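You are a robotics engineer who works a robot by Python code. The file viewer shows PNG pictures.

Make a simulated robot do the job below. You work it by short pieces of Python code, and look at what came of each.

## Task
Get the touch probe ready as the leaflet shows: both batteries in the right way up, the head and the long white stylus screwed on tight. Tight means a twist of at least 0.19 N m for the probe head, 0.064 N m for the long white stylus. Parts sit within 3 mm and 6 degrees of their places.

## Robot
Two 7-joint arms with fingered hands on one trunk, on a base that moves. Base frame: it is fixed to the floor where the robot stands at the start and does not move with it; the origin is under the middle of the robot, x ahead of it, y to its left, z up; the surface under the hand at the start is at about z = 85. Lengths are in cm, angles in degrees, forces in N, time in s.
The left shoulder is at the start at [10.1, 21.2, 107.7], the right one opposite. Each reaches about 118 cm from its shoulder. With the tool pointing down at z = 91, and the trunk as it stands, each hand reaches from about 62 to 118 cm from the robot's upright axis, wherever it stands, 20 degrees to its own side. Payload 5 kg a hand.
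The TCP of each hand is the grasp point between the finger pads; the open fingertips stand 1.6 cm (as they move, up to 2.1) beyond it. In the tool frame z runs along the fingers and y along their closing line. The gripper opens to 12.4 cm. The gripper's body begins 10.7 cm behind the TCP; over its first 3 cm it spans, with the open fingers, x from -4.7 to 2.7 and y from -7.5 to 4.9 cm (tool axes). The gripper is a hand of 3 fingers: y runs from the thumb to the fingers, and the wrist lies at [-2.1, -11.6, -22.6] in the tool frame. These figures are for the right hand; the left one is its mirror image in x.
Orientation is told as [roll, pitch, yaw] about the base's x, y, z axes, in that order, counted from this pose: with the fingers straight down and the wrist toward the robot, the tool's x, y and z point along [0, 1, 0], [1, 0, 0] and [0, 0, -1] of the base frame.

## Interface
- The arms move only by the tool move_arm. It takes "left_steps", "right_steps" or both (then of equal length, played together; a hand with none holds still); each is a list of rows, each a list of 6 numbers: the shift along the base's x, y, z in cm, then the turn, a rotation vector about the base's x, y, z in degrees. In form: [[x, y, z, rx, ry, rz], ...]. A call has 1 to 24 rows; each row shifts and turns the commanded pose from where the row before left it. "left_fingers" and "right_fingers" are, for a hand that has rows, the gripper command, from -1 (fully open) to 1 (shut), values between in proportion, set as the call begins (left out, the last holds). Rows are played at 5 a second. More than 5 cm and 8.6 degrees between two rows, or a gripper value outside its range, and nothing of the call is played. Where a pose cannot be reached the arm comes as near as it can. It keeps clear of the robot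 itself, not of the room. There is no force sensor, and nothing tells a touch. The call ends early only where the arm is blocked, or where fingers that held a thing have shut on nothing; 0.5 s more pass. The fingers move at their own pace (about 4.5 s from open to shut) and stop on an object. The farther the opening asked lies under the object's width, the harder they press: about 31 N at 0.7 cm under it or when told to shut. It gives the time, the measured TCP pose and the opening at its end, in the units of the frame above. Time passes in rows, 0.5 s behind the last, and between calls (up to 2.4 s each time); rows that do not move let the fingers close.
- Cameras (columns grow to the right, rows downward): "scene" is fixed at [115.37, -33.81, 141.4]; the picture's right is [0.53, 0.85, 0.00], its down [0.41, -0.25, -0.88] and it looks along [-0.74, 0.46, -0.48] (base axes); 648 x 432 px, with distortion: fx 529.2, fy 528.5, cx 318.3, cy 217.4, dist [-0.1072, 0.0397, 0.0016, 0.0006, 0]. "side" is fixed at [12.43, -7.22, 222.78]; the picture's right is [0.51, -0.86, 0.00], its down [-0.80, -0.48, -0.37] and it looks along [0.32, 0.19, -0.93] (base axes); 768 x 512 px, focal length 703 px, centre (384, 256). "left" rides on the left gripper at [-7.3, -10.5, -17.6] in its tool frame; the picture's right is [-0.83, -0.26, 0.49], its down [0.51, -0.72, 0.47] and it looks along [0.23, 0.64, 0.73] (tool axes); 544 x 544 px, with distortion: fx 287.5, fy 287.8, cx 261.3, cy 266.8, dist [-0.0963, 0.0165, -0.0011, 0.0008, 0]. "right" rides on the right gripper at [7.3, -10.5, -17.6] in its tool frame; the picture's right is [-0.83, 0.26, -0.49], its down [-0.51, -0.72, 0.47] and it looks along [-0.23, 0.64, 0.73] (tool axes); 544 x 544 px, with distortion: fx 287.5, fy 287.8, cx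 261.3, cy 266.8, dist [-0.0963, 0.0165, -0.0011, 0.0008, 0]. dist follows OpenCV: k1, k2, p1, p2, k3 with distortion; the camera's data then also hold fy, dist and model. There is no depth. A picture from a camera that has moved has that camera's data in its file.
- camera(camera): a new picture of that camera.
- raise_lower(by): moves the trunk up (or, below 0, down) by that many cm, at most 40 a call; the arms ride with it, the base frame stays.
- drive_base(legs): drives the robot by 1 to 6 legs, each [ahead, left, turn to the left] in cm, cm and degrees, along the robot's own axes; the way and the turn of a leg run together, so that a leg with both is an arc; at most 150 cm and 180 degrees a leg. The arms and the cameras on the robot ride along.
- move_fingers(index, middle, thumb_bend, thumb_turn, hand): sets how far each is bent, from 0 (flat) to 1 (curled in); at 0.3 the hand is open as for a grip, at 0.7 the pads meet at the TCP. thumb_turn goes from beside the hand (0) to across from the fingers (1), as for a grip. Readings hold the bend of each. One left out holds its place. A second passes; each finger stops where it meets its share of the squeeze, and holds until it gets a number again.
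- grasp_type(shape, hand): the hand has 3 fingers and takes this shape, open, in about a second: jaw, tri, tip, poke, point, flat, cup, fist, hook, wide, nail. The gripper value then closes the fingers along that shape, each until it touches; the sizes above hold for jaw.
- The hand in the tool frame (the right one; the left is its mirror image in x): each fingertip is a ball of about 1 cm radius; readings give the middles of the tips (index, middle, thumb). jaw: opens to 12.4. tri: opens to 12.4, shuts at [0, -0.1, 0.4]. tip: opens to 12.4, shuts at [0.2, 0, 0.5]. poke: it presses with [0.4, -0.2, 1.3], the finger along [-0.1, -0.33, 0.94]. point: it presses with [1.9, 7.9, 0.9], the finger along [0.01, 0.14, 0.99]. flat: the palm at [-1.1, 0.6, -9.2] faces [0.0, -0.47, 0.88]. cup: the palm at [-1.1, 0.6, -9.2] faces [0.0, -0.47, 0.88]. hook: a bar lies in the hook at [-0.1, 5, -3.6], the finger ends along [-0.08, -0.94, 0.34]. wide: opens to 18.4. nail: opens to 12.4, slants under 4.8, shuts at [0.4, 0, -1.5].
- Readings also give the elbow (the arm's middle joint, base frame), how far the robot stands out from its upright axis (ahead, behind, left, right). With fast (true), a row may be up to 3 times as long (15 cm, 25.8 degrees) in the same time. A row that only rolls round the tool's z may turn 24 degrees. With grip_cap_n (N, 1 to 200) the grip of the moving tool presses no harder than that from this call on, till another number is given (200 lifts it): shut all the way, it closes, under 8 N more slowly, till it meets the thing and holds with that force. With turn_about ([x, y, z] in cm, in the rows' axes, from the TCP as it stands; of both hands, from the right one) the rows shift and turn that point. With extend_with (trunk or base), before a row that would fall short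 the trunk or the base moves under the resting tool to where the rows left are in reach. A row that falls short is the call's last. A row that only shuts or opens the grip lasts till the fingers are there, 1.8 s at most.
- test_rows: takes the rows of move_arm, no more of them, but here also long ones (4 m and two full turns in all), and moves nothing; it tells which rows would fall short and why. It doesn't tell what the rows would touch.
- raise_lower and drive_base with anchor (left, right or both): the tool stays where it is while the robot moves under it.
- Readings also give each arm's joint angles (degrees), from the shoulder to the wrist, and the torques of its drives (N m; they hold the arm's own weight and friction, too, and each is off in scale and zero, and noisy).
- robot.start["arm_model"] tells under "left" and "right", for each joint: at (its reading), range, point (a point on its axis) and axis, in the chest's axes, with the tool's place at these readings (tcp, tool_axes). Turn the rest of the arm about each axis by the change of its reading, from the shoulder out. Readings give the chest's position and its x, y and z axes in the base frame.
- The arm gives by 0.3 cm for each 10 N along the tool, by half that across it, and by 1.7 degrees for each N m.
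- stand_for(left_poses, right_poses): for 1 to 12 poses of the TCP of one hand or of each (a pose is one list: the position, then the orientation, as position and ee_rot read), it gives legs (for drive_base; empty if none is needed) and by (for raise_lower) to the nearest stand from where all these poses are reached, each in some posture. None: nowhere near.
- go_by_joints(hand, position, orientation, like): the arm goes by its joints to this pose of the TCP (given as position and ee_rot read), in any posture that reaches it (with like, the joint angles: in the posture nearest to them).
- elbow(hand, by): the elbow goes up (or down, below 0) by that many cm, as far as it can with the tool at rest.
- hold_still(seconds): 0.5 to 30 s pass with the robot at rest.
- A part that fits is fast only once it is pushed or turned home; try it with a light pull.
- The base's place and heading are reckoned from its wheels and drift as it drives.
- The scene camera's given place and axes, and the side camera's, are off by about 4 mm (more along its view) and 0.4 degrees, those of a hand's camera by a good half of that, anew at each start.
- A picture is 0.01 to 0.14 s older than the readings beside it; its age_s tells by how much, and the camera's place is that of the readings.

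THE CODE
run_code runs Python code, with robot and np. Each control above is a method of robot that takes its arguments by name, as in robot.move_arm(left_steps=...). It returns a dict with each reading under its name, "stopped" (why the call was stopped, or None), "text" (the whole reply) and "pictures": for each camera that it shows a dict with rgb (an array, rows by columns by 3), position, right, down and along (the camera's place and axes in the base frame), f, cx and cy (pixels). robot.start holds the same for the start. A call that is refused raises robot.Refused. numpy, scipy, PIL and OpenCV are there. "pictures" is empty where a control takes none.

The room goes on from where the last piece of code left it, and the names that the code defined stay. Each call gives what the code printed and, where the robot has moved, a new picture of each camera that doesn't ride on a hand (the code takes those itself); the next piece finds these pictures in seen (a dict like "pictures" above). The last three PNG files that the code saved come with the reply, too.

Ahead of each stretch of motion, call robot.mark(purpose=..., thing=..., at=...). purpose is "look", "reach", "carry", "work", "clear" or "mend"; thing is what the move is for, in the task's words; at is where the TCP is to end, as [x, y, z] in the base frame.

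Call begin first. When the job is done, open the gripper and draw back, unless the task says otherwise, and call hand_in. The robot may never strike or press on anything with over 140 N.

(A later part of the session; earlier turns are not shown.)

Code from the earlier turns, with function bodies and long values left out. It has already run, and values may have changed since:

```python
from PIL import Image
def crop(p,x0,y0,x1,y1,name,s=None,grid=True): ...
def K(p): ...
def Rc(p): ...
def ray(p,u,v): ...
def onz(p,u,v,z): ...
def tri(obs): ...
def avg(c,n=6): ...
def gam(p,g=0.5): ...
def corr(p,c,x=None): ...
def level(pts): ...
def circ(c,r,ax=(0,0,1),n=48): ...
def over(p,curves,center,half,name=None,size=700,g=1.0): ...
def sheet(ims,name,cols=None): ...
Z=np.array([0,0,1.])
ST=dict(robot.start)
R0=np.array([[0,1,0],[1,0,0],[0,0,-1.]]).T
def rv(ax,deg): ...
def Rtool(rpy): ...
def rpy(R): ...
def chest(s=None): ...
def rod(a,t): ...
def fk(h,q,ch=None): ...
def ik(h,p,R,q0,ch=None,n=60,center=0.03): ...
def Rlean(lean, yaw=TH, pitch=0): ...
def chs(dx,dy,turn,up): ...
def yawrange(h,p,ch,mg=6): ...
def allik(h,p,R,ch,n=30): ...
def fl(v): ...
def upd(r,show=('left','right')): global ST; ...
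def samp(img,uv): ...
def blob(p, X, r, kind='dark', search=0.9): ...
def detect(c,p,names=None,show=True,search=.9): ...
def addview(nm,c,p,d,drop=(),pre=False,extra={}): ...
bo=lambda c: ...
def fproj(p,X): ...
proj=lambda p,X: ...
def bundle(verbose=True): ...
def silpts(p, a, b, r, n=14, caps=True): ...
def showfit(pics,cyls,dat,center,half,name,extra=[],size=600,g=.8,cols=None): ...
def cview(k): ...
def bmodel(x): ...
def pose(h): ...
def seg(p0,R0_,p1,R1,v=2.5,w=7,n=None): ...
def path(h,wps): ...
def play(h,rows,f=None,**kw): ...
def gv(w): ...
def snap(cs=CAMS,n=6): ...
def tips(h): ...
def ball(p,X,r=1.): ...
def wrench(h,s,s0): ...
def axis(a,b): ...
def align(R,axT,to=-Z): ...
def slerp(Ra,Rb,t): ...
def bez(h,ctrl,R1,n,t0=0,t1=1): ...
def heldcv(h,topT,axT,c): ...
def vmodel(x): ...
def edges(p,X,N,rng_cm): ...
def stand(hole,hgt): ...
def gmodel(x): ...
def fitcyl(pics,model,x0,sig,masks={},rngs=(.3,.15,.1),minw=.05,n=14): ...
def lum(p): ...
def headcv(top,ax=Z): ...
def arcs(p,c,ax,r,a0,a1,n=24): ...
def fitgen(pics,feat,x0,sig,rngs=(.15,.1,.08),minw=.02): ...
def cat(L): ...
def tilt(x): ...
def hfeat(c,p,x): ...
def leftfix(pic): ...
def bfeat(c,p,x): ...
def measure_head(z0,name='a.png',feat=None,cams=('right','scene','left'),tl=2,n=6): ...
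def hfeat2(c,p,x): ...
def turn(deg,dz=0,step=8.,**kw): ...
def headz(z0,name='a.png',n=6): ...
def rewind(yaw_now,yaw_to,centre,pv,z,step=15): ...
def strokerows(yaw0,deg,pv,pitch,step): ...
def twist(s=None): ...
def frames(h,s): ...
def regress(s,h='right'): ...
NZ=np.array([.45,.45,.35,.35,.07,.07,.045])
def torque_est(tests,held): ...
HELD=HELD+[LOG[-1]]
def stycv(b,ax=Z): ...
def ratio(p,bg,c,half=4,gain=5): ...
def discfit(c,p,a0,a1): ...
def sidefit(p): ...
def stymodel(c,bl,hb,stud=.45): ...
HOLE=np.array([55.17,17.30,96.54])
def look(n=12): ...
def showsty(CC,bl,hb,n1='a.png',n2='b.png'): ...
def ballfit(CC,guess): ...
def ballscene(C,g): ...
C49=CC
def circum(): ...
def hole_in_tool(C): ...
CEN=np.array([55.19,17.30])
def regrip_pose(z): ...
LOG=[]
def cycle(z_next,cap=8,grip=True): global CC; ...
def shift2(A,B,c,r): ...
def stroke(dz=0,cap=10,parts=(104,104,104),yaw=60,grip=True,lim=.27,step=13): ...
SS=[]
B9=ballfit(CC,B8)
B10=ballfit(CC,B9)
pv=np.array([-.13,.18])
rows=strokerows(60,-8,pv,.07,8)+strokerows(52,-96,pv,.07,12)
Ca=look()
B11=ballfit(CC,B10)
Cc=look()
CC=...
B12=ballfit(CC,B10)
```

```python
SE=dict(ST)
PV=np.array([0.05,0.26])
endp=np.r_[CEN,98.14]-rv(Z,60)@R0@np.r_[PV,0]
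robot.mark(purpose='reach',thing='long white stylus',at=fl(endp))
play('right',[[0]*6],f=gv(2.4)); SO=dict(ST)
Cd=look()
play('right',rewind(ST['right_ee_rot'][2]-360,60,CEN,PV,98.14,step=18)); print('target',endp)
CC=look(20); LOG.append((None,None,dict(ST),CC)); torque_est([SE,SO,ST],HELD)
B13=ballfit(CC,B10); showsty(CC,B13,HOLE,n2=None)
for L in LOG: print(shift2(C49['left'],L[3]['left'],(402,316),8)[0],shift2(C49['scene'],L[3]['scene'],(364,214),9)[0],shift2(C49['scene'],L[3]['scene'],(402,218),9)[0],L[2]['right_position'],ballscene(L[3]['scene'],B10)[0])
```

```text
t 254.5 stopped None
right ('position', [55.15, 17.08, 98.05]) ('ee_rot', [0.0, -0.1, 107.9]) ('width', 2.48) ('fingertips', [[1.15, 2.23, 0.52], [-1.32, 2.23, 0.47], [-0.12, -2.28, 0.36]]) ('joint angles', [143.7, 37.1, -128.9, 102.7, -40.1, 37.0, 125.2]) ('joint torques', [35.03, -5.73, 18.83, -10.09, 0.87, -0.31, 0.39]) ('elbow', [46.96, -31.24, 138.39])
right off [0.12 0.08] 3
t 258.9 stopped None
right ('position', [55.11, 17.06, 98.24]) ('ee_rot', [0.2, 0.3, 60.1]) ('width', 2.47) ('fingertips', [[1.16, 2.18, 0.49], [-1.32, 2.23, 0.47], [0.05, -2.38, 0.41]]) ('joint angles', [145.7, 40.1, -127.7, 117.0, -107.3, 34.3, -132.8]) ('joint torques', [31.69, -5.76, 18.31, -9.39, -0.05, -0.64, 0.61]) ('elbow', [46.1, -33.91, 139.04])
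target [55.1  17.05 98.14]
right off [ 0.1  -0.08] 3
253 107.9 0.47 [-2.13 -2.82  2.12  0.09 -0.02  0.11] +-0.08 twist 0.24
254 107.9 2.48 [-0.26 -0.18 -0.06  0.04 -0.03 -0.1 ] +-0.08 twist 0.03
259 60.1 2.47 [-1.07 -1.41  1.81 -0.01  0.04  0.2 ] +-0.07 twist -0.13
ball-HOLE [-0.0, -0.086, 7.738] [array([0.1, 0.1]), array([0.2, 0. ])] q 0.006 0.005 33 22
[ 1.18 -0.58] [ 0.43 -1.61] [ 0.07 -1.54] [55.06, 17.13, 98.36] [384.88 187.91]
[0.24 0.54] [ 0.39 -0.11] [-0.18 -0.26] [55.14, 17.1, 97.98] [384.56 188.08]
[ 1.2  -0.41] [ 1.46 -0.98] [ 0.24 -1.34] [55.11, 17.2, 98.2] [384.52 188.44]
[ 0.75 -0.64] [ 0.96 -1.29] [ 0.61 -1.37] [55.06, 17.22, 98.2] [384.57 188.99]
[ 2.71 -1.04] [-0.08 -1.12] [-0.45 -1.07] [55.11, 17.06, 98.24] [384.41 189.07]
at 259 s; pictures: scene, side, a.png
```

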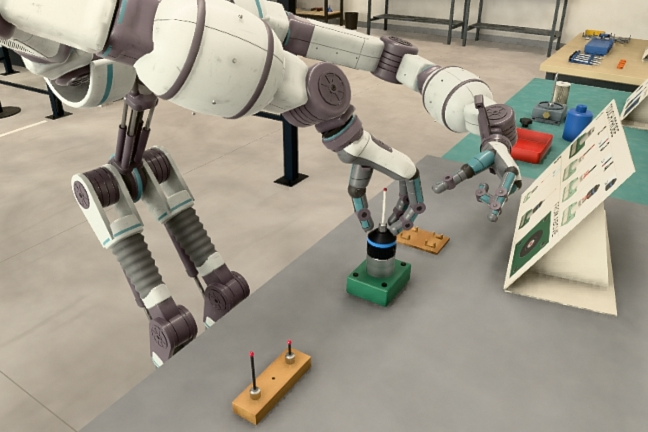

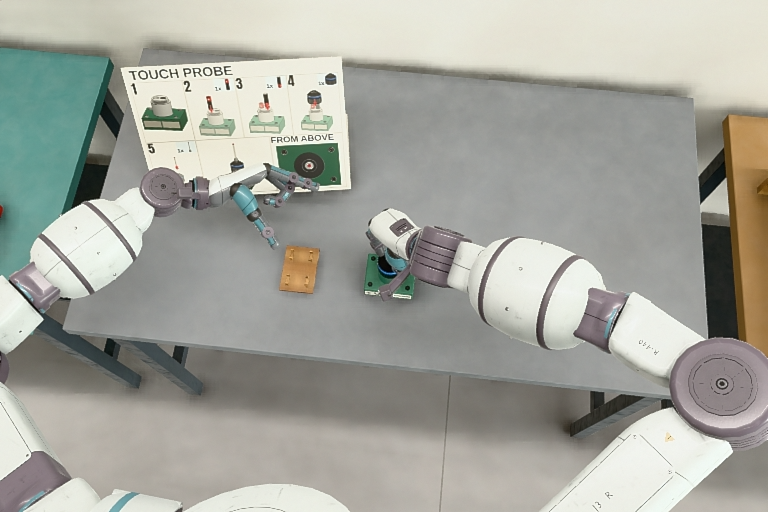

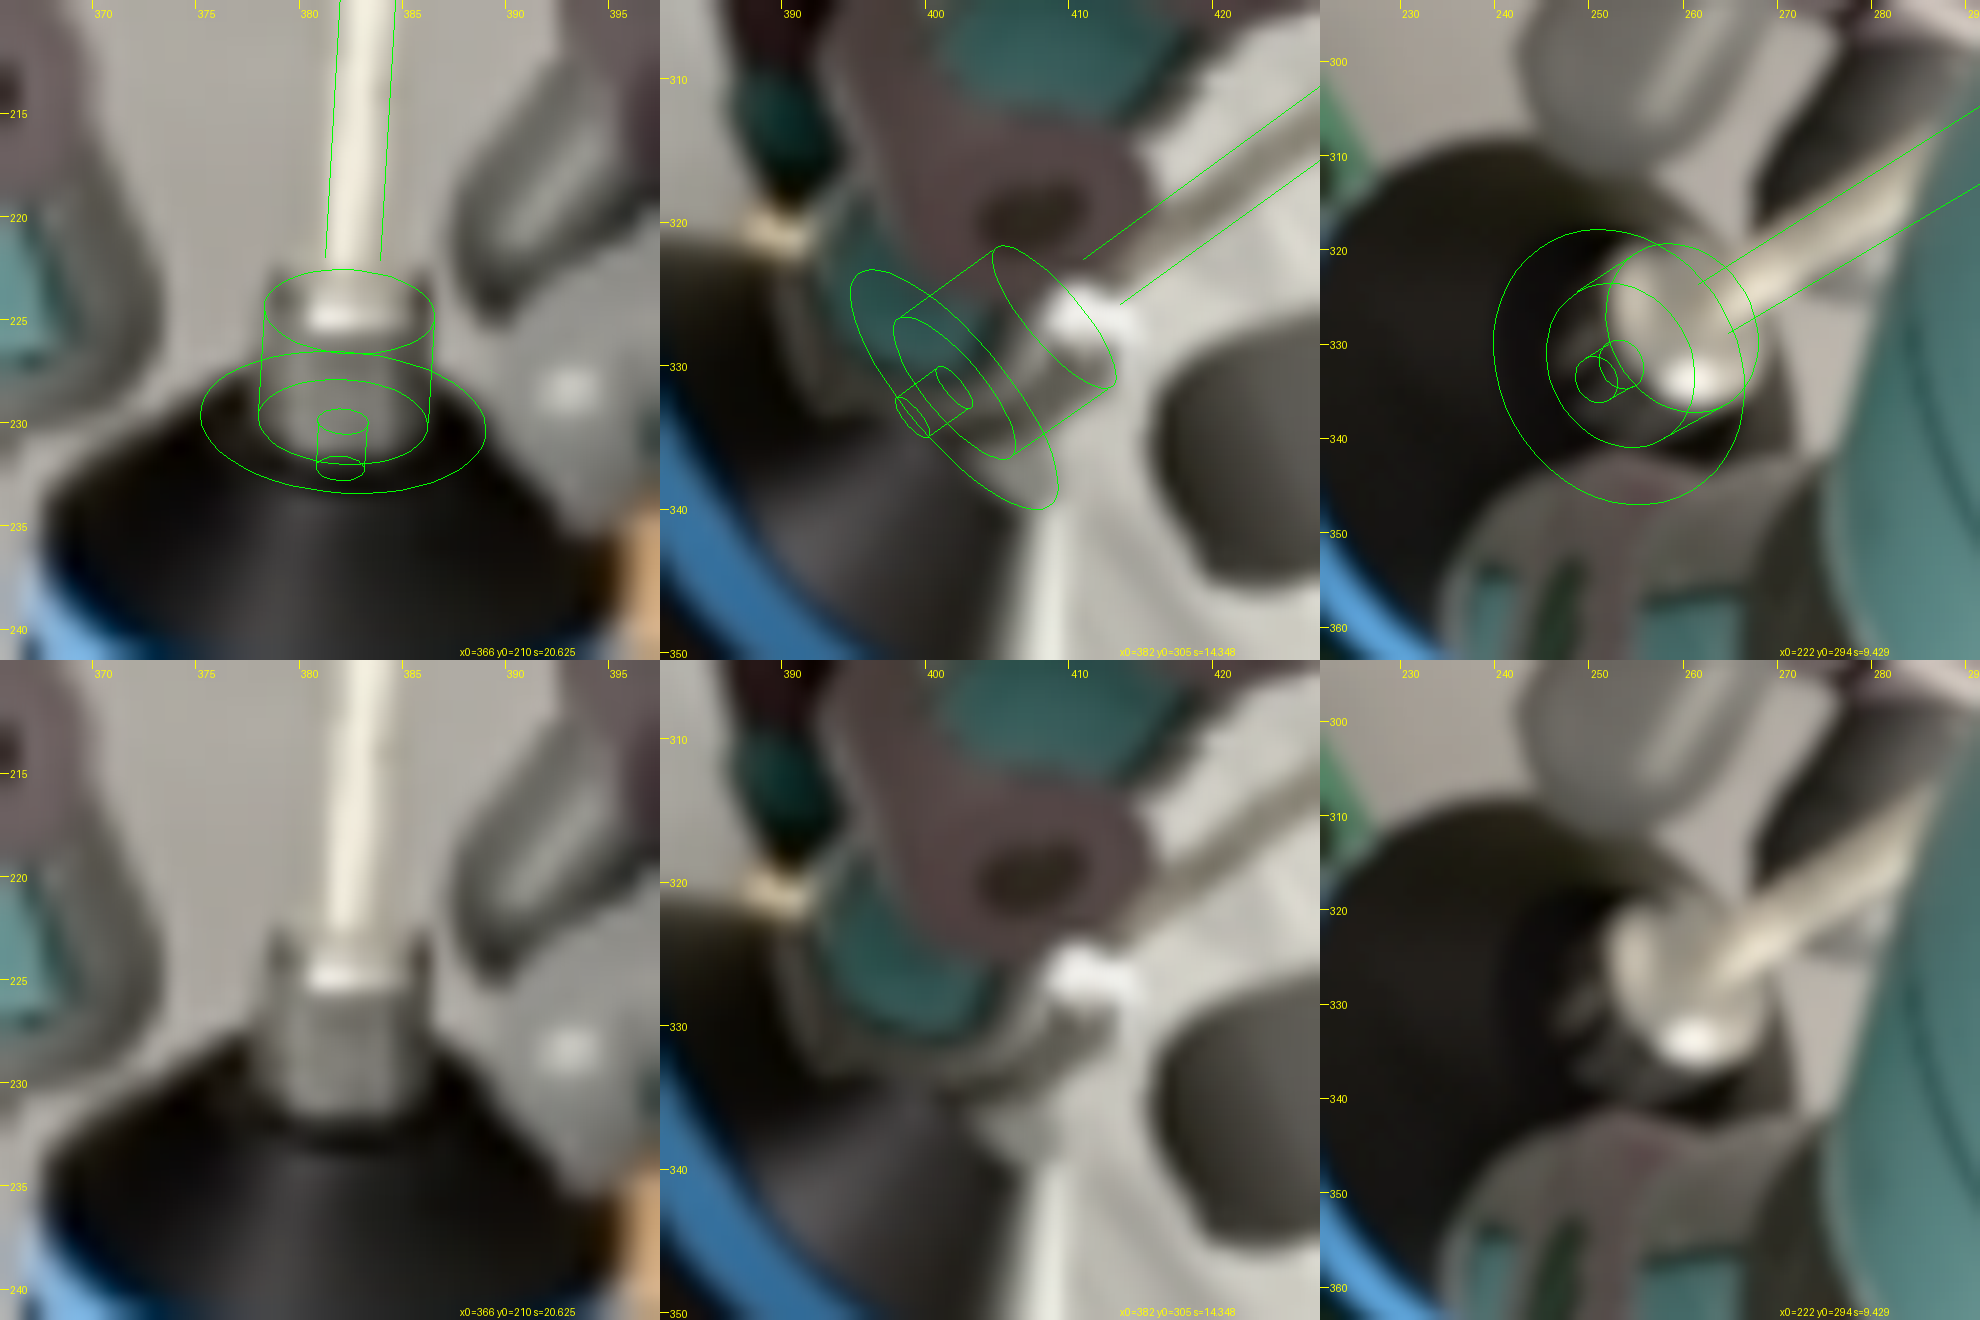

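```python
CF0=CC; pv=np.array([0.0,.2])
robot.mark(purpose='work',thing='long white stylus',at=fl(np.r_[CEN,98.12]-rv(Z,12)@R0@np.r_[pv,0]))
play('right',[[0]*6],f=1,grip_cap_n=16); TT=[dict(ST)]; CT=[look()]; print('grip',circum(),twist())
def ang():
    t=np.array(ST['right_fingertips'])[:,:2]; c=circum()[0]; d=t-c; return np.round(np.degrees(np.arctan2(d[:,1],d[:,0])),1)
print(ang())
yaw=60
for k in range(2):
    rows=strokerows(yaw,-24,pv,0,6); yaw-=24
    if k==0: rows[0][2]-=.08
    play('right',rows); TT.append(dict(ST)); CT.append(look()); print(circum(),'twist',twist(),ang())
torque_est(TT,HELD)
sheet([over(C[c],[],HOLE+.6*Z,2.6,size=600,g=.8) for c in('scene','right') for C in CT],'a.png',3)
```

```text
t 260.6 stopped None
right ('position', [55.08, 17.09, 98.24]) ('ee_rot', [0.2, 0.1, 60.1]) ('width', 0.74) ('fingertips', [[1.21, 1.04, 0.34], [-1.36, 1.6, 0.48], [-0.06, -1.31, 0.36]]) ('joint angles', [145.6, 40.2, -127.7, 117.0, -107.6, 34.2, -132.6]) ('joint torques', [31.99, -5.5, 18.01, -8.95, 0.11, -0.37, 0.49]) ('elbow', [45.91, -34.19, 139.26])
right off [ 0.02 -0.06] 4
grip (array([-0.29,  0.33]), np.float64(1.658603480848024)) -0.015000000000000069
[ 25.2 130.2 -82. ]
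t 261.9 stopped None
right ('position', [54.9, 17.13, 98.23]) ('ee_rot', [0.4, -0.2, 36.0]) ('width', 0.56) ('fingertips', [[1.24, 0.91, 0.4], [-1.26, 1.18, 0.45], [-0.31, -1.07, 0.22]]) ('joint angles', [141.0, 39.5, -120.8, 120.9, -121.7, 53.9, -100.4]) ('joint torques', [32.39, -2.87, 17.91, -11.21, -0.84, 0.22, 0.4]) ('elbow', [47.21, -32.67, 136.7])
right off [ 0.13 -0.11] 2
(array([-0.08,  0.35]), np.float64(1.4382639140365558)) twist 0.3 [ 22.9 144.8 -99. ]
t 263.2 stopped None
right ('position', [54.66, 17.23, 98.23]) ('ee_rot', [0.1, 0.2, 12.4]) ('width', 0.51) ('fingertips', [[1.17, 0.7, 0.29], [-1.32, 1.25, 0.42], [-0.4, -1.02, 0.21]]) ('joint angles', [140.2, 34.0, -118.9, 120.8, -120.8, 70.7, -77.1]) ('joint torques', [33.11, 0.59, 15.23, -12.54, -1.05, 1.74, 0.41]) ('elbow', [48.19, -28.24, 137.28])
right off [ 0.11 -0.06] 3
(array([-0.21,  0.38]), np.float64(1.41318991337791)) twist 0.32499999999999996 [ 13.1 142.  -97.9]
261 60.1 0.74 [-0.01  0.83  0.69  0.01  0.02  0.1 ] +-0.07 twist -0.02
262 36.0 0.56 [-4.3  -0.09  1.86 -0.04 -0.12 -0.03] +-0.07 twist 0.30
263 12.4 0.51 [-6.84  3.55  2.92 -0.01 -0.12  0.14] +-0.07 twist 0.32
at 263 s; pictures: scene, side, a.png
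```

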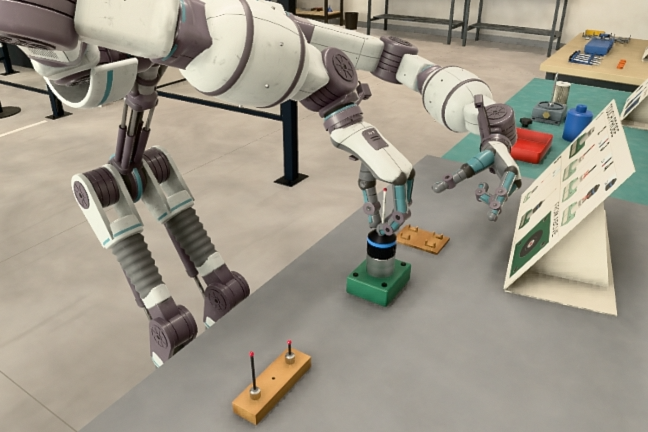

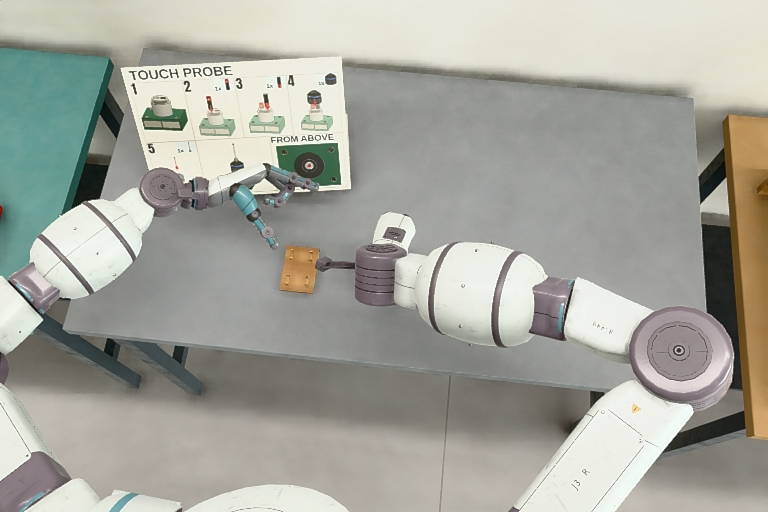

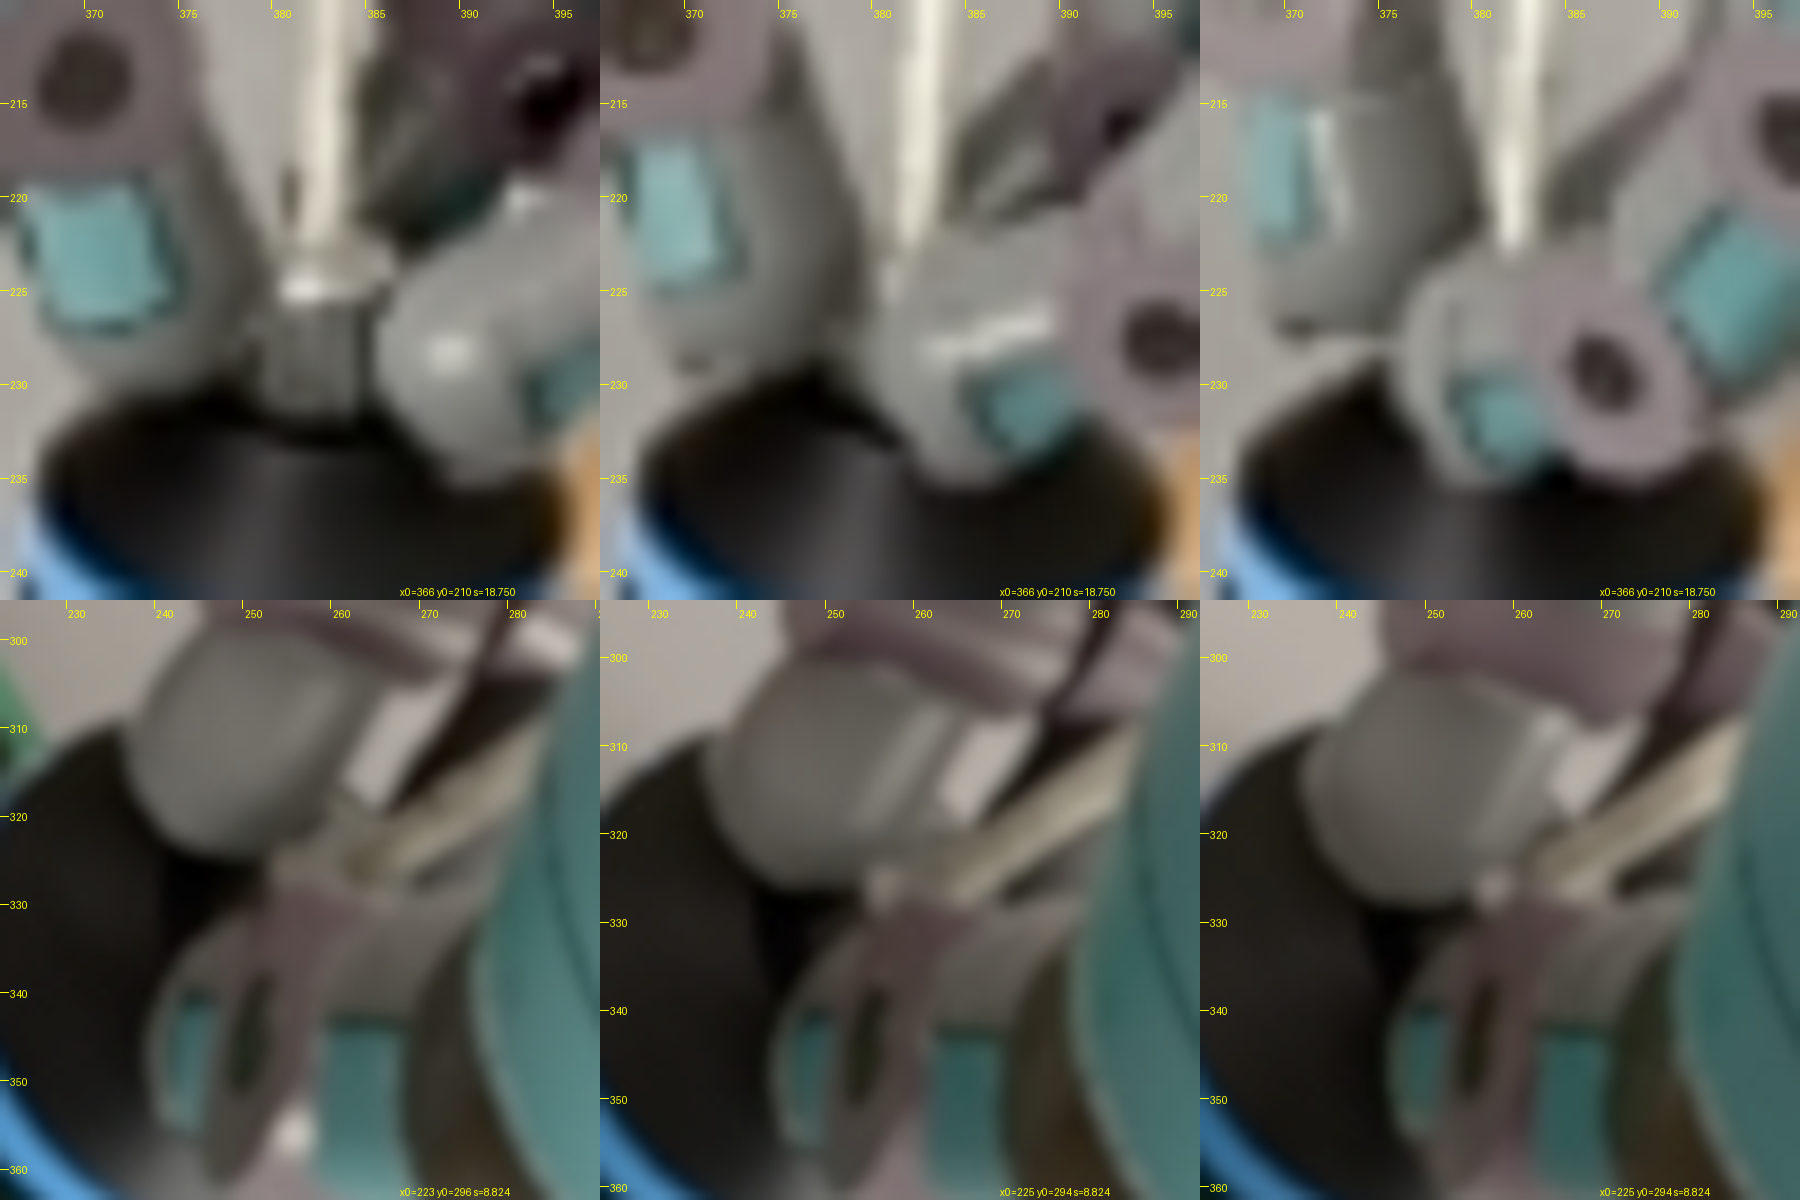

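```python
HL=[TT[-1]]
for k in range(5):
    upd(robot.hold_still(seconds=.5),[]); HL.append(dict(ST)); print(ST['right_joint torques'],ST['right_fingertips'],ST['right_position'])
    if k==0 and HL[0]['right_joint torques']==HL[1]['right_joint torques']: break
torque_est(HL,HELD); print(NZ)
```

```text
t 263.7 stopped None
[33.3, 0.95, 15.38, -12.52, -1.18, 1.64, 0.42] [[1.17, 0.7, 0.29], [-1.32, 1.25, 0.42], [-0.4, -1.02, 0.21]] [54.66, 17.23, 98.23]
t 264.2 stopped None
[33.04, 0.79, 15.27, -12.84, -1.07, 1.74, 0.49] [[1.17, 0.7, 0.29], [-1.32, 1.25, 0.42], [0.11, -1.03, 0.31]] [54.65, 17.25, 98.23]
t 264.7 stopped None
[33.24, 0.89, 15.0, -12.47, -1.02, 1.88, 0.36] [[1.17, 0.7, 0.29], [-1.32, 1.25, 0.42], [0.49, -0.95, 0.32]] [54.67, 17.28, 98.22]
t 265.2 stopped None
[33.39, 0.96, 14.9, -12.24, -0.97, 1.86, 0.37] [[1.17, 0.7, 0.29], [-1.32, 1.25, 0.42], [0.49, -0.95, 0.32]] [54.68, 17.28, 98.23]
t 265.7 stopped None
[32.75, 1.73, 14.77, -11.95, -0.89, 1.82, 0.33] [[1.15, 0.56, 0.3], [-1.32, 1.25, 0.42], [0.61, -1.03, 0.32]] [54.69, 17.28, 98.25]
263 12.4 0.51 [-6.84  3.55  2.92 -0.01 -0.12  0.14] +-0.07 twist 0.32
264 12.4 0.51 [-7.13  3.26  2.79 -0.05 -0.12  0.1 ] +-0.07 twist 0.32
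264 12.4 0.58 [-7.18  3.23  3.11 -0.02 -0.14  0.22] +-0.07 twist -0.19
265 12.3 0.61 [-6.79  4.26  2.72 -0.02 -0.12  0.12] +-0.07 twist -0.57
265 12.4 0.55 [-6.49  4.37  2.6  -0.03 -0.12  0.12] +-0.07 twist -0.57
266 12.3 0.49 [-6.38  4.72  3.09 -0.08 -0.14  0.06] +-0.07 twist -0.70
[0.45 0.45 0.35 0.35 0.07 0.07 0.04]
at 266 s; pictures: scene, side
```

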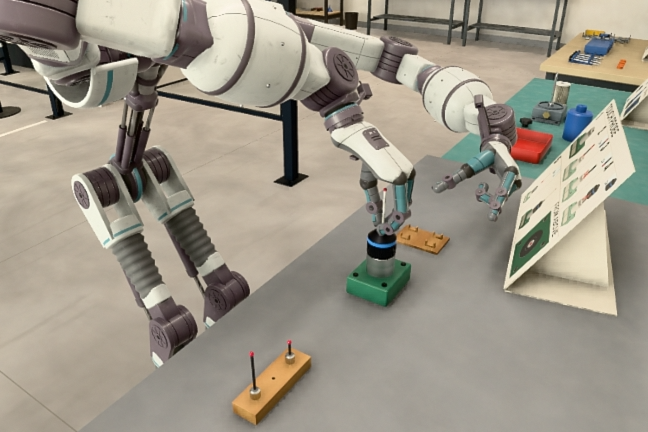

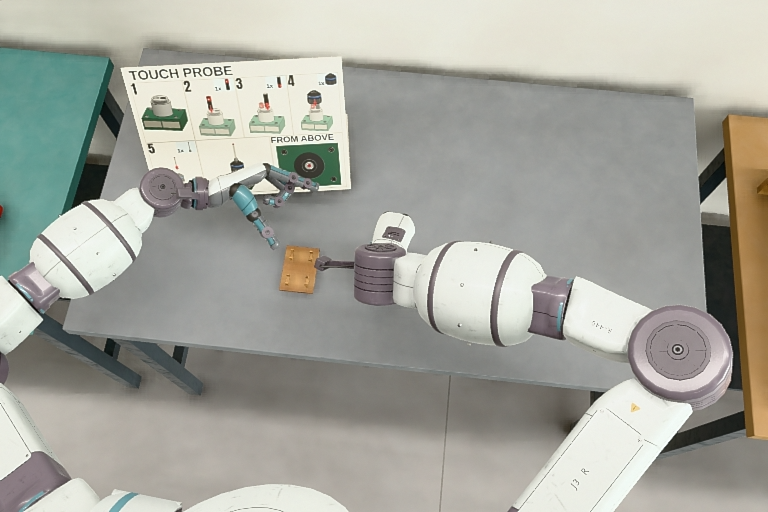

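```python
Cg=look()
p,R=pose('right'); robot.mark(purpose='clear',thing='long white stylus',at=fl(p))
play('right',[[0]*6],f=gv(3.2)); HO=[dict(ST)]
for k in range(3):
    upd(robot.hold_still(seconds=.5),[]); HO.append(dict(ST)); print(ST['right_joint torques'],ST['right_fingertips'],ST['right_position'])
torque_est(HO,HELD)
tl=np.mean([s['right_joint torques'] for s in HL[:5]],0); to=np.mean([s['right_joint torques'] for s in HO],0)
s=HL[0]; pp,RR,pts,axs=fk('right',s['right_joint angles'],chest(s))
G=-np.r_[np.cross(axs,(pp+RR@[-.05,.35,.45]-pts)/100).T,axs.T].T
Pw=np.diag(np.array([8,8,8,.05,.05,1])**2); Kk=Pw@G.T@np.linalg.inv(G@Pw@G.T+np.diag(NZ**2)*.45)
print('wrench about hub',Kk@(tl-to),np.sqrt(np.diag(Pw-Kk@G@Pw)),'res',tl-to-G@Kk@(tl-to))
CC=look(20); B14=ballfit(CC,B13)
sheet([over(C[c],[],HOLE+.6*Z,2.6,size=600,g=.8) for c in('scene','left','right') for C in (CF0,Cg,CC)],'a.png',3)
```

```text
right off [-0.01 -0.02] 3
t 267.2 stopped None
right ('position', [55.04, 17.1, 98.04]) ('ee_rot', [0.0, 0.3, 12.2]) ('width', 3.37) ('fingertips', [[1.19, 2.58, 0.54], [-1.25, 2.54, 0.48], [0.16, -2.53, 0.29]]) ('joint angles', [140.2, 33.9, -119.0, 120.6, -120.6, 70.9, -77.2]) ('joint torques', [33.08, -3.31, 18.08, -8.87, -0.44, 0.25, 0.45]) ('elbow', [48.04, -28.33, 137.13])
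t 267.7 stopped None
[32.85, -3.38, 18.38, -8.61, -0.48, 0.22, 0.45] [[1.19, 2.58, 0.54], [-1.25, 2.54, 0.48], [-0.07, -2.7, 0.33]] [55.05, 17.09, 98.04]
t 268.2 stopped None
[32.64, -3.16, 18.45, -8.76, -0.49, 0.21, 0.45] [[1.19, 2.58, 0.54], [-1.25, 2.54, 0.48], [-0.07, -2.7, 0.33]] [55.05, 17.09, 98.04]
t 268.7 stopped None
[32.89, -3.13, 18.3, -8.86, -0.51, 0.24, 0.45] [[1.19, 2.58, 0.54], [-1.25, 2.54, 0.48], [-0.07, -2.7, 0.33]] [55.05, 17.09, 98.04]
267 12.2 3.37 [-0.23  0.09  0.68  0.03 -0.04  0.03] +-0.07 twist -0.19
268 12.2 3.45 [-0.05 -0.04  0.54  0.03 -0.01  0.02] +-0.07 twist 0.04
268 12.2 3.45 [-0.25 -0.1   0.71  0.02 -0.03  0.01] +-0.07 twist 0.04
269 12.2 3.45 [-0.4  -0.01  0.65  0.02 -0.03  0.01] +-0.07 twist 0.04
wrench about hub [-6.65  3.62  2.32 -0.03 -0.06  0.11] [0.31 0.3  0.42 0.05 0.05 0.04] res [ 0.56  0.67 -0.28 -0.35  0.05 -0.06 -0.01]
right off [-0.01 -0.16] 3
ball-HOLE [0.029, -0.116, 7.75] [array([0.1, 0.1]), array([0.3, 0. ])] q 0.006 0.005 37 37
at 269 s; pictures: scene, side, a.png
```

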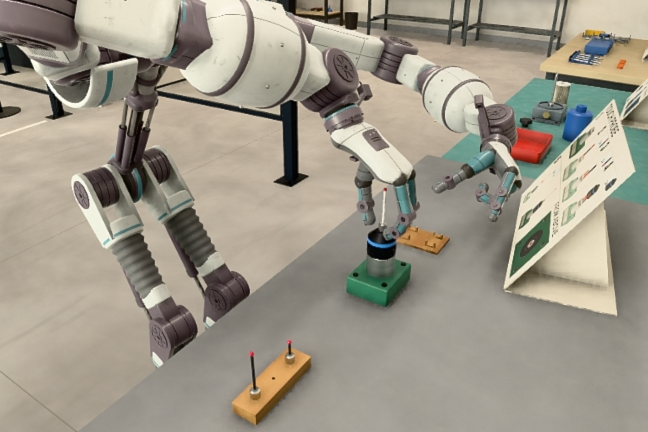

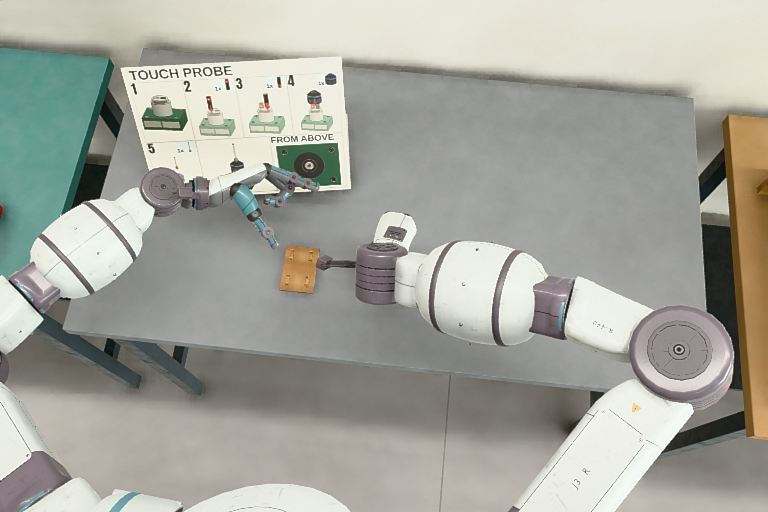

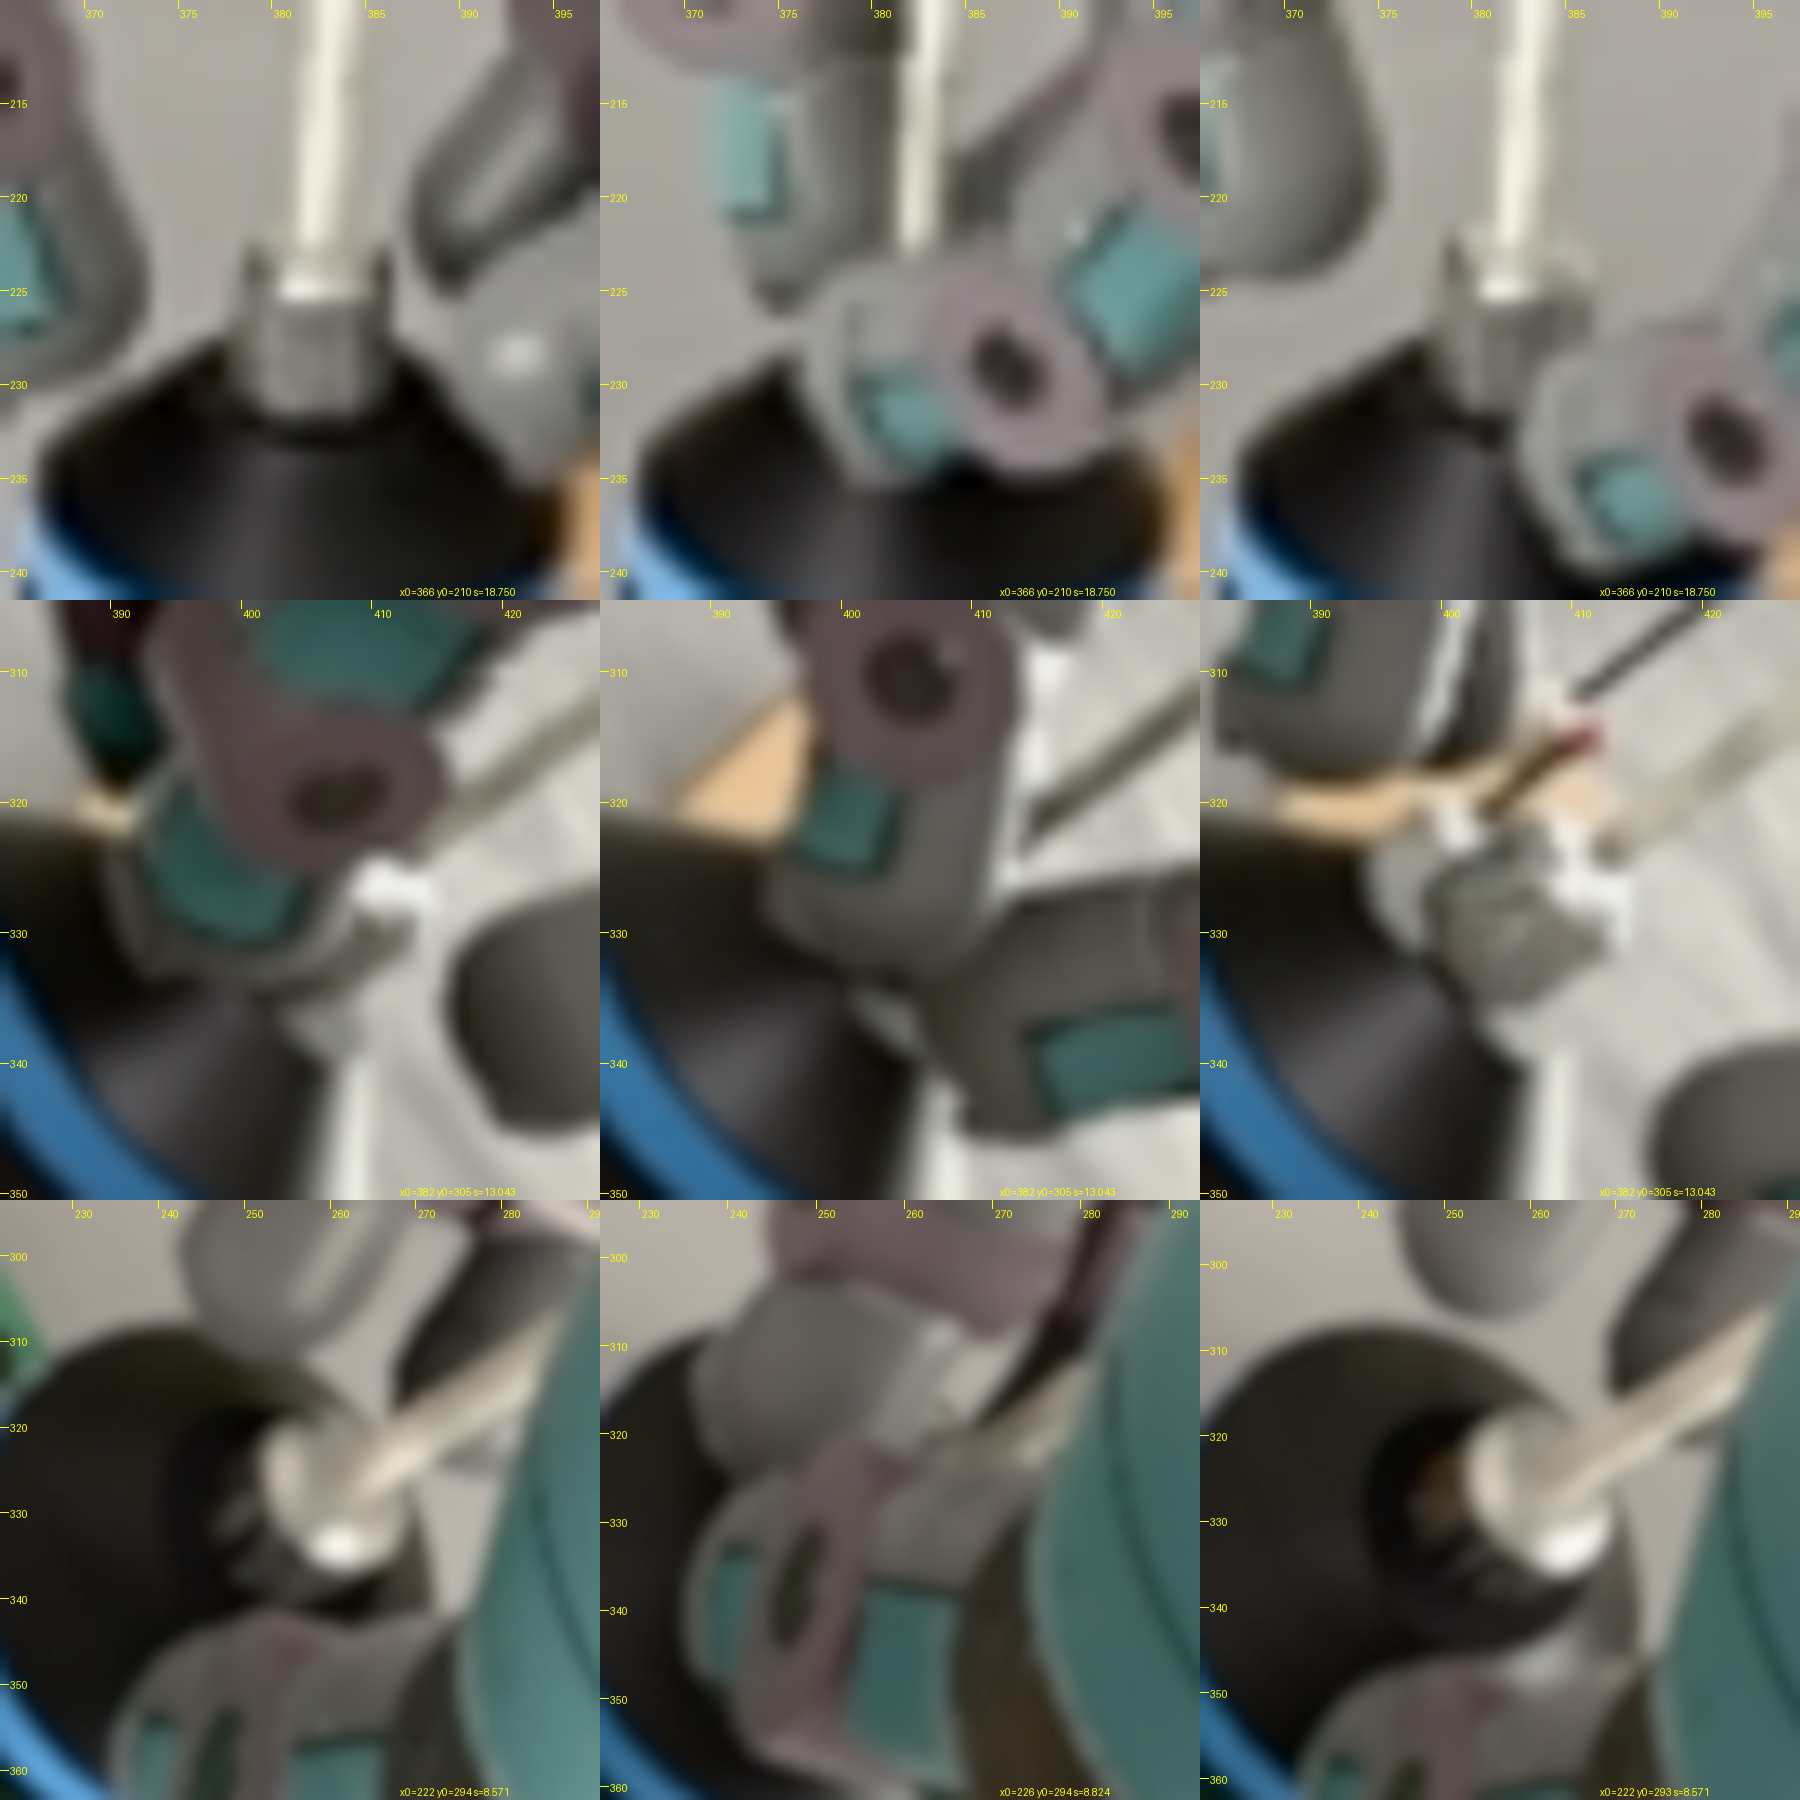

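```python
p,R=pose('right')
rows=[[0,0,1,0,0,0],[0,0,2,0,0,0],[0,0,2.5,0,0,0],[0,0,2.5,0,0,0],[0,-.4,2.5,0,0,0],[0,-1.6,2,0,0,0],[0,-2.6,1.2,0,0,0],[0,-3,.5,0,0,0],[0,-3,0,0,0,0],[0,-3,0,0,0,0],[0,-3,0,0,0,0],[0,-2,0,0,0,0],[0,-1,0,0,0,0]]
t=robot.test_rows(right_steps=rows); print(t['text'][:300])
robot.mark(purpose='clear',thing='long white stylus',at=fl(p+np.sum(rows,0)[:3]))
play('right',rows,f=-1)
CC=look(20); B15=ballfit(CC,B13); print(headz(92.08))
sheet([over(CC[c],[],HOLE-1.5*Z,12,size=640,g=.85) for c in('scene','side','left')]+[over(CC[c],[],HOLE+.4*Z,2.6,size=640,g=.8) for c in('scene','right','left')],'a.png',3)
```

```text
every row is in reach
right fingertips at the last pose, as now bent (base frame): [[57.3, -0.7, 111.8], [57.8, -3.1, 111.8], [52.4, -3.0, 112.0]]
t 271.7 stopped None
right ('position', [54.88, -2.56, 112.34]) ('ee_rot', [0.1, 0.3, 12.4]) ('width', 12.02) ('fingertips', [[1.3, 7.11, 0.47], [-1.22, 7.08, 0.52], [-0.04, -7.25, 0.18]]) ('joint angles', [150.3, 63.8, -109.3, 131.8, -108.7, 78.8, -102.5]) ('joint torques', [24.08, -14.1, 17.86, -10.24, -0.46, -0.19, 0.41]) ('elbow', [37.09, -50.84, 134.84])
right off [ 0.02 -0.04] 3
ball-HOLE [0.035, -0.059, 7.755] [array([0.1, 0.1]), array([0.3, 0.1])] q 0.006 0.005 47 57
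rim z [92.039, 92.069]
(array([92.04, 92.07]), {'right': {'position': array([ 43.3 ,   2.5 , 129.81]), 'right': array([ 0.44, -0.75,  0.49]), 'down': array([-0.6 , -0.65, -0.47]), 'along': array([ 0.67, -0.09, -0.73]), 'f': 287.5, 'cx': 261.3, 'cy': 266.8, 'fy': 287.8, 'dist': array([-0.1 ,  0.02, -0.  ,  0.  ,  0.  ]), 'model': 'radial', 'age_s': 0.019, 'rgb': array([[[230, 216, 194],
        [231, 216, 194],
        [230, 216, 194],
        ...,
        [241, 228, 207],
        [241, 228, 207],
        [242, 228, 207]],

       [[230, 216, 194],
        [230, 216, 194],
        [231, 217, 195],
        ...,
        [241, 227, 207],
        [241, 228, 207],
        [242, 228, 206]],

       [[231, 217, 194],
        [231, 217, 195],
        [231, 216, 194],
        ...,
        [241, 227, 206],
        [242, 228, 207],
        [241, 227, 206]],

       ...,

       [[164, 150, 136],
        [164, 151, 136],
        [165, 151, 136],
        ...,
        [248, 239, 218],
        [249, 240, 219],
        [248, 240, 219]],

       [[163, 150, 136],
        [164, 151, 136],
        [164, 151, 136],
        ...,
        [249, 240, 220],
        [249, 240, 219],
        [248, 240, 219]],

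       [[163, 151, 136],
        [164, 151, 136],
        [164, 151, 136],
        ...,
        [249, 240, 220],
        [249, 240, 220],
        [249, 240, 219]]], shape=(544, 544, 3), dtype=uint8)}, 'scene': {'position': array([115.24, -34.01, 141.55]), 'right': array([0.54, 0.84, 0.  ]), 'down': array([ 0.4 , -0.26, -0.88]), 'along': array([-0.74,  0.47, -0.48]), 'f': 529.2, 'cx': 318.3, 'cy': 217.4, 'fy': 528.5, 'dist': array([-0.11,  0.04,  0.  ,  0.  ,  0.  ]), 'model': 'radial', 'age_s': 0.042, 'rgb': array([[[255, 255, 248],
        [255, 255, 247],
        [254, 255, 247],
        ...,
        [217, 209, 187],
        [217, 209, 188],
        [217, 208, 187]],

       [[255, 255, 247],
        [255, 255, 246],
        [255, 255, 246],
        ...,
        [217, 209, 188],
        [217, 209, 188],
        [217, 209, 188]],

       [[255, 255, 247],
        [255, 255, 246],
        [255, 255, 246],
        ...,
        [218, 209, 188],
        [217, 209, 188],
        [217, 208, 187]],

       ...,

       [[171, 161, 145],
        [171, 161, 145],
        [170, 160, 144],
        ...,
        [164, 159, 150],
        [163, 158, 149],
        [162, 158, 149]],

       [[172, 162, 145],
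        [171, 161, 145],
        [170, 161, 145],
        ...,
        [164, 160, 150],
        [164, 160, 150],
        [164, 160, 150]],

       [[172, 162, 146],
        [171, 161, 145],
        [170, 161, 145],
        ...,
        [164, 160, 150],
        [164, 160, 151],
        [165, 161, 151]]], shape=(432, 648, 3), dtype=uint8)}, 'left': {'position': array([ 43.67,  51.24, 109.97]), 'right': array([-0.27, -0.8 ,  0.54]), 'down': array([-0.72, -0.21, -0.66]), 'along': array([ 0.64, -0.56, -0.52]), 'f': 287.5, 'cx': 261.3, 'cy': 266.8, 'fy': 287.8, 'dist': array([-0.1 ,  0.02, -0.  ,  0.  ,  0.  ]), 'model': 'radial', 'age_s': 0.034, 'rgb': array([[[224, 217, 198],
        [223, 216, 197],
        [223, 216, 198],
        ...,
        [216, 212, 198],
        [216, 212, 197],
        [216, 211, 197]],

       [[224, 217, 198],
        [223, 216, 197],
        [223, 216, 197],
        ...,
        [216, 212, 198],
        [216, 212, 197],
        [216, 212, 198]],

       [[223, 217, 198],
        [224, 217, 198],
        [223, 216, 197],
        ...,
        [216, 212, 197],
        [216, 212, 198],
        [215, 212, 198]],

       ...,

       [[169, 166, 158],
        [170, 167, 159],
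        [169, 166, 158],
        ...,
        [240, 236, 218],
        [241, 236, 219],
        [241, 237, 220]],

       [[169, 166, 159],
        [170, 168, 160],
        [170, 167, 159],
        ...,
        [240, 235, 218],
        [240, 235, 218],
        [240, 236, 218]],

       [[171, 168, 160],
        [171, 168, 160],
        [170, 168, 159],
        ...,
        [239, 235, 216],
        [238, 234, 216],
        [238, 234, 216]]], shape=(544, 544, 3), dtype=uint8)}})
Traceback (most recent call last):
  File "code101", line 7, in <module>
    sheet([over(CC[c],[],HOLE-1.5*Z,12,size=640,g=.85) for c in('scene','side','left')]+[over(CC[c],[],HOLE+.4*Z,2.6,size=640,g=.8) for c in('scene','right','left')],'a.png',3)
                ~~^^^
KeyError: 'side'
at 272 s; pictures: scene, side, a.png
```

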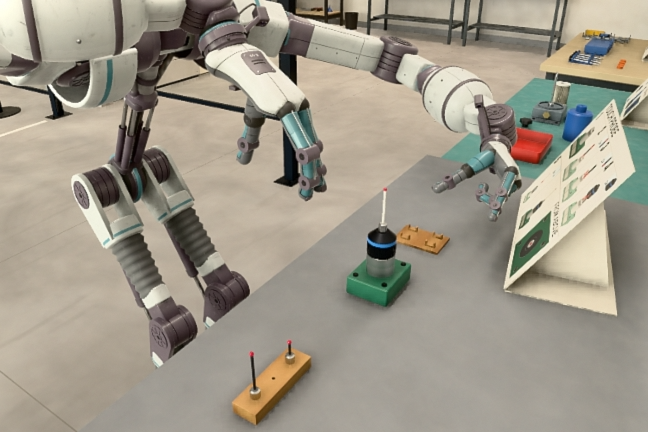

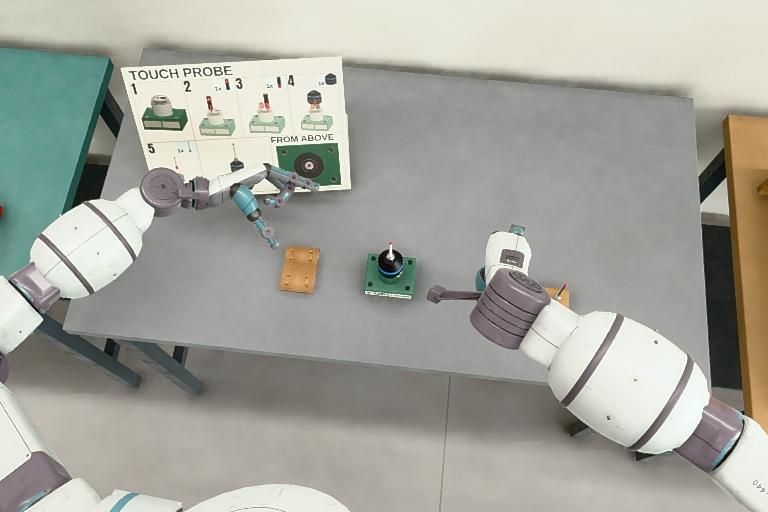

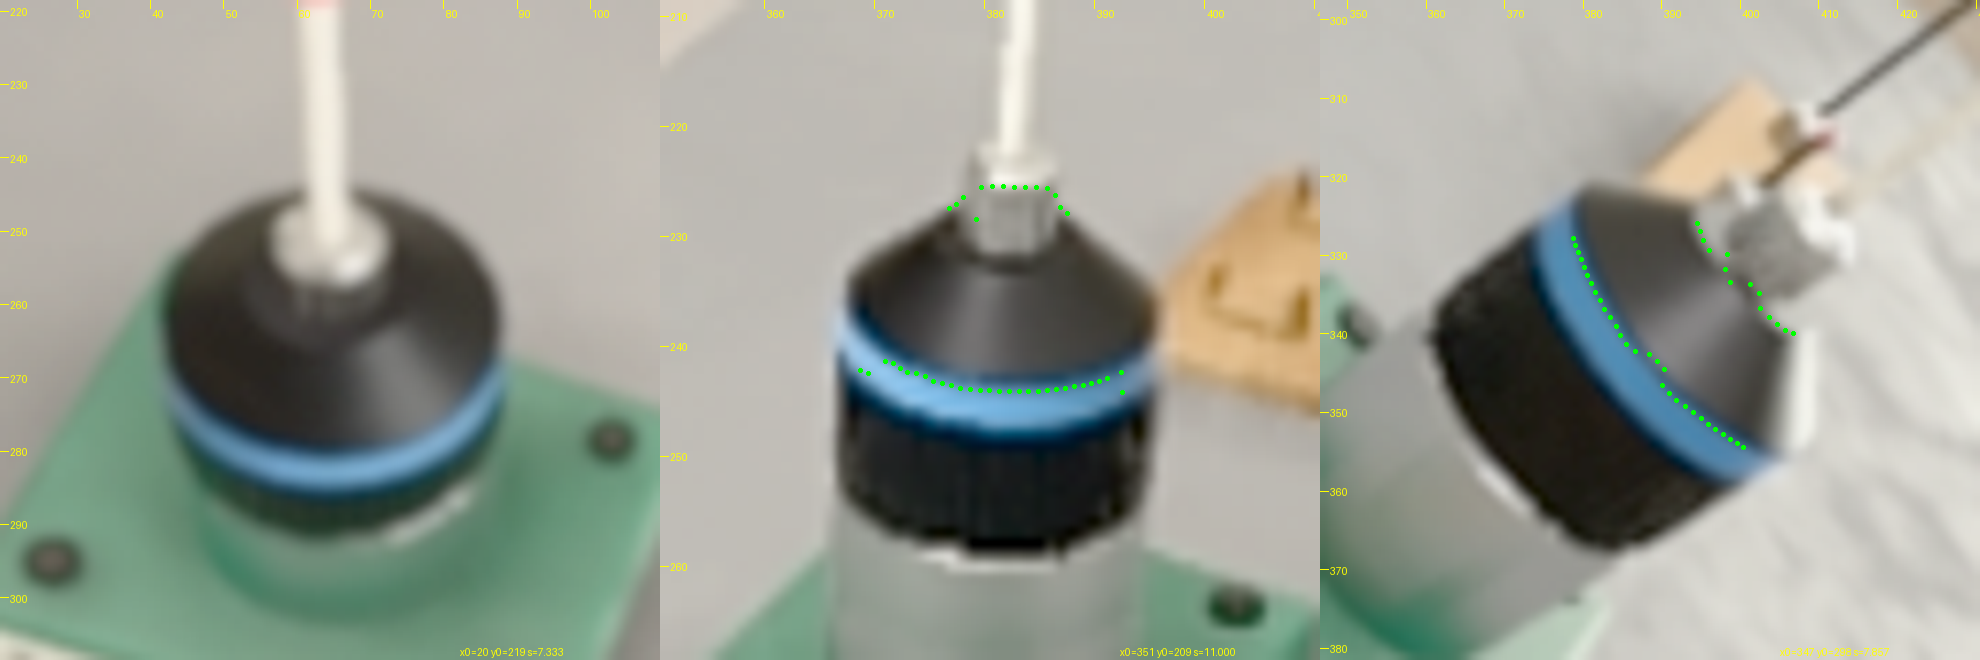

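```python
ims=[]
for c,box in(('scene',(200,80,648,432)),('side',(110,40,600,340))):
    a=Image.fromarray(robot.start['pictures'][c]['rgb']).crop(box); b=Image.fromarray(avg(c,6)['rgb'].astype(np.uint8)).crop(box)
    ims+= [i.resize((900,int(900*i.size[1]/i.size[0])),Image.LANCZOS) for i in(a,b)]
W=Image.new('RGB',(1800,ims[0].size[1]+ims[2].size[1]))
for k,i in enumerate(ims): W.paste(i,(900*(k%2),0 if k<2 else ims[0].size[1]))
W.save('a.png')
print(ST['left_width'],ST['right_width'],tips('left'),tips('right'))
```

```text
12.32 12.02 [[60.98 38.45 95.88]
 [53.3  44.41 97.17]
 [46.68 38.52 95.77]] [[ 61.54   0.24 111.84]
 [ 62.05  -2.23 111.78]
 [ 47.81  -4.16 112.2 ]]
at 272 s; pictures: a.png
```

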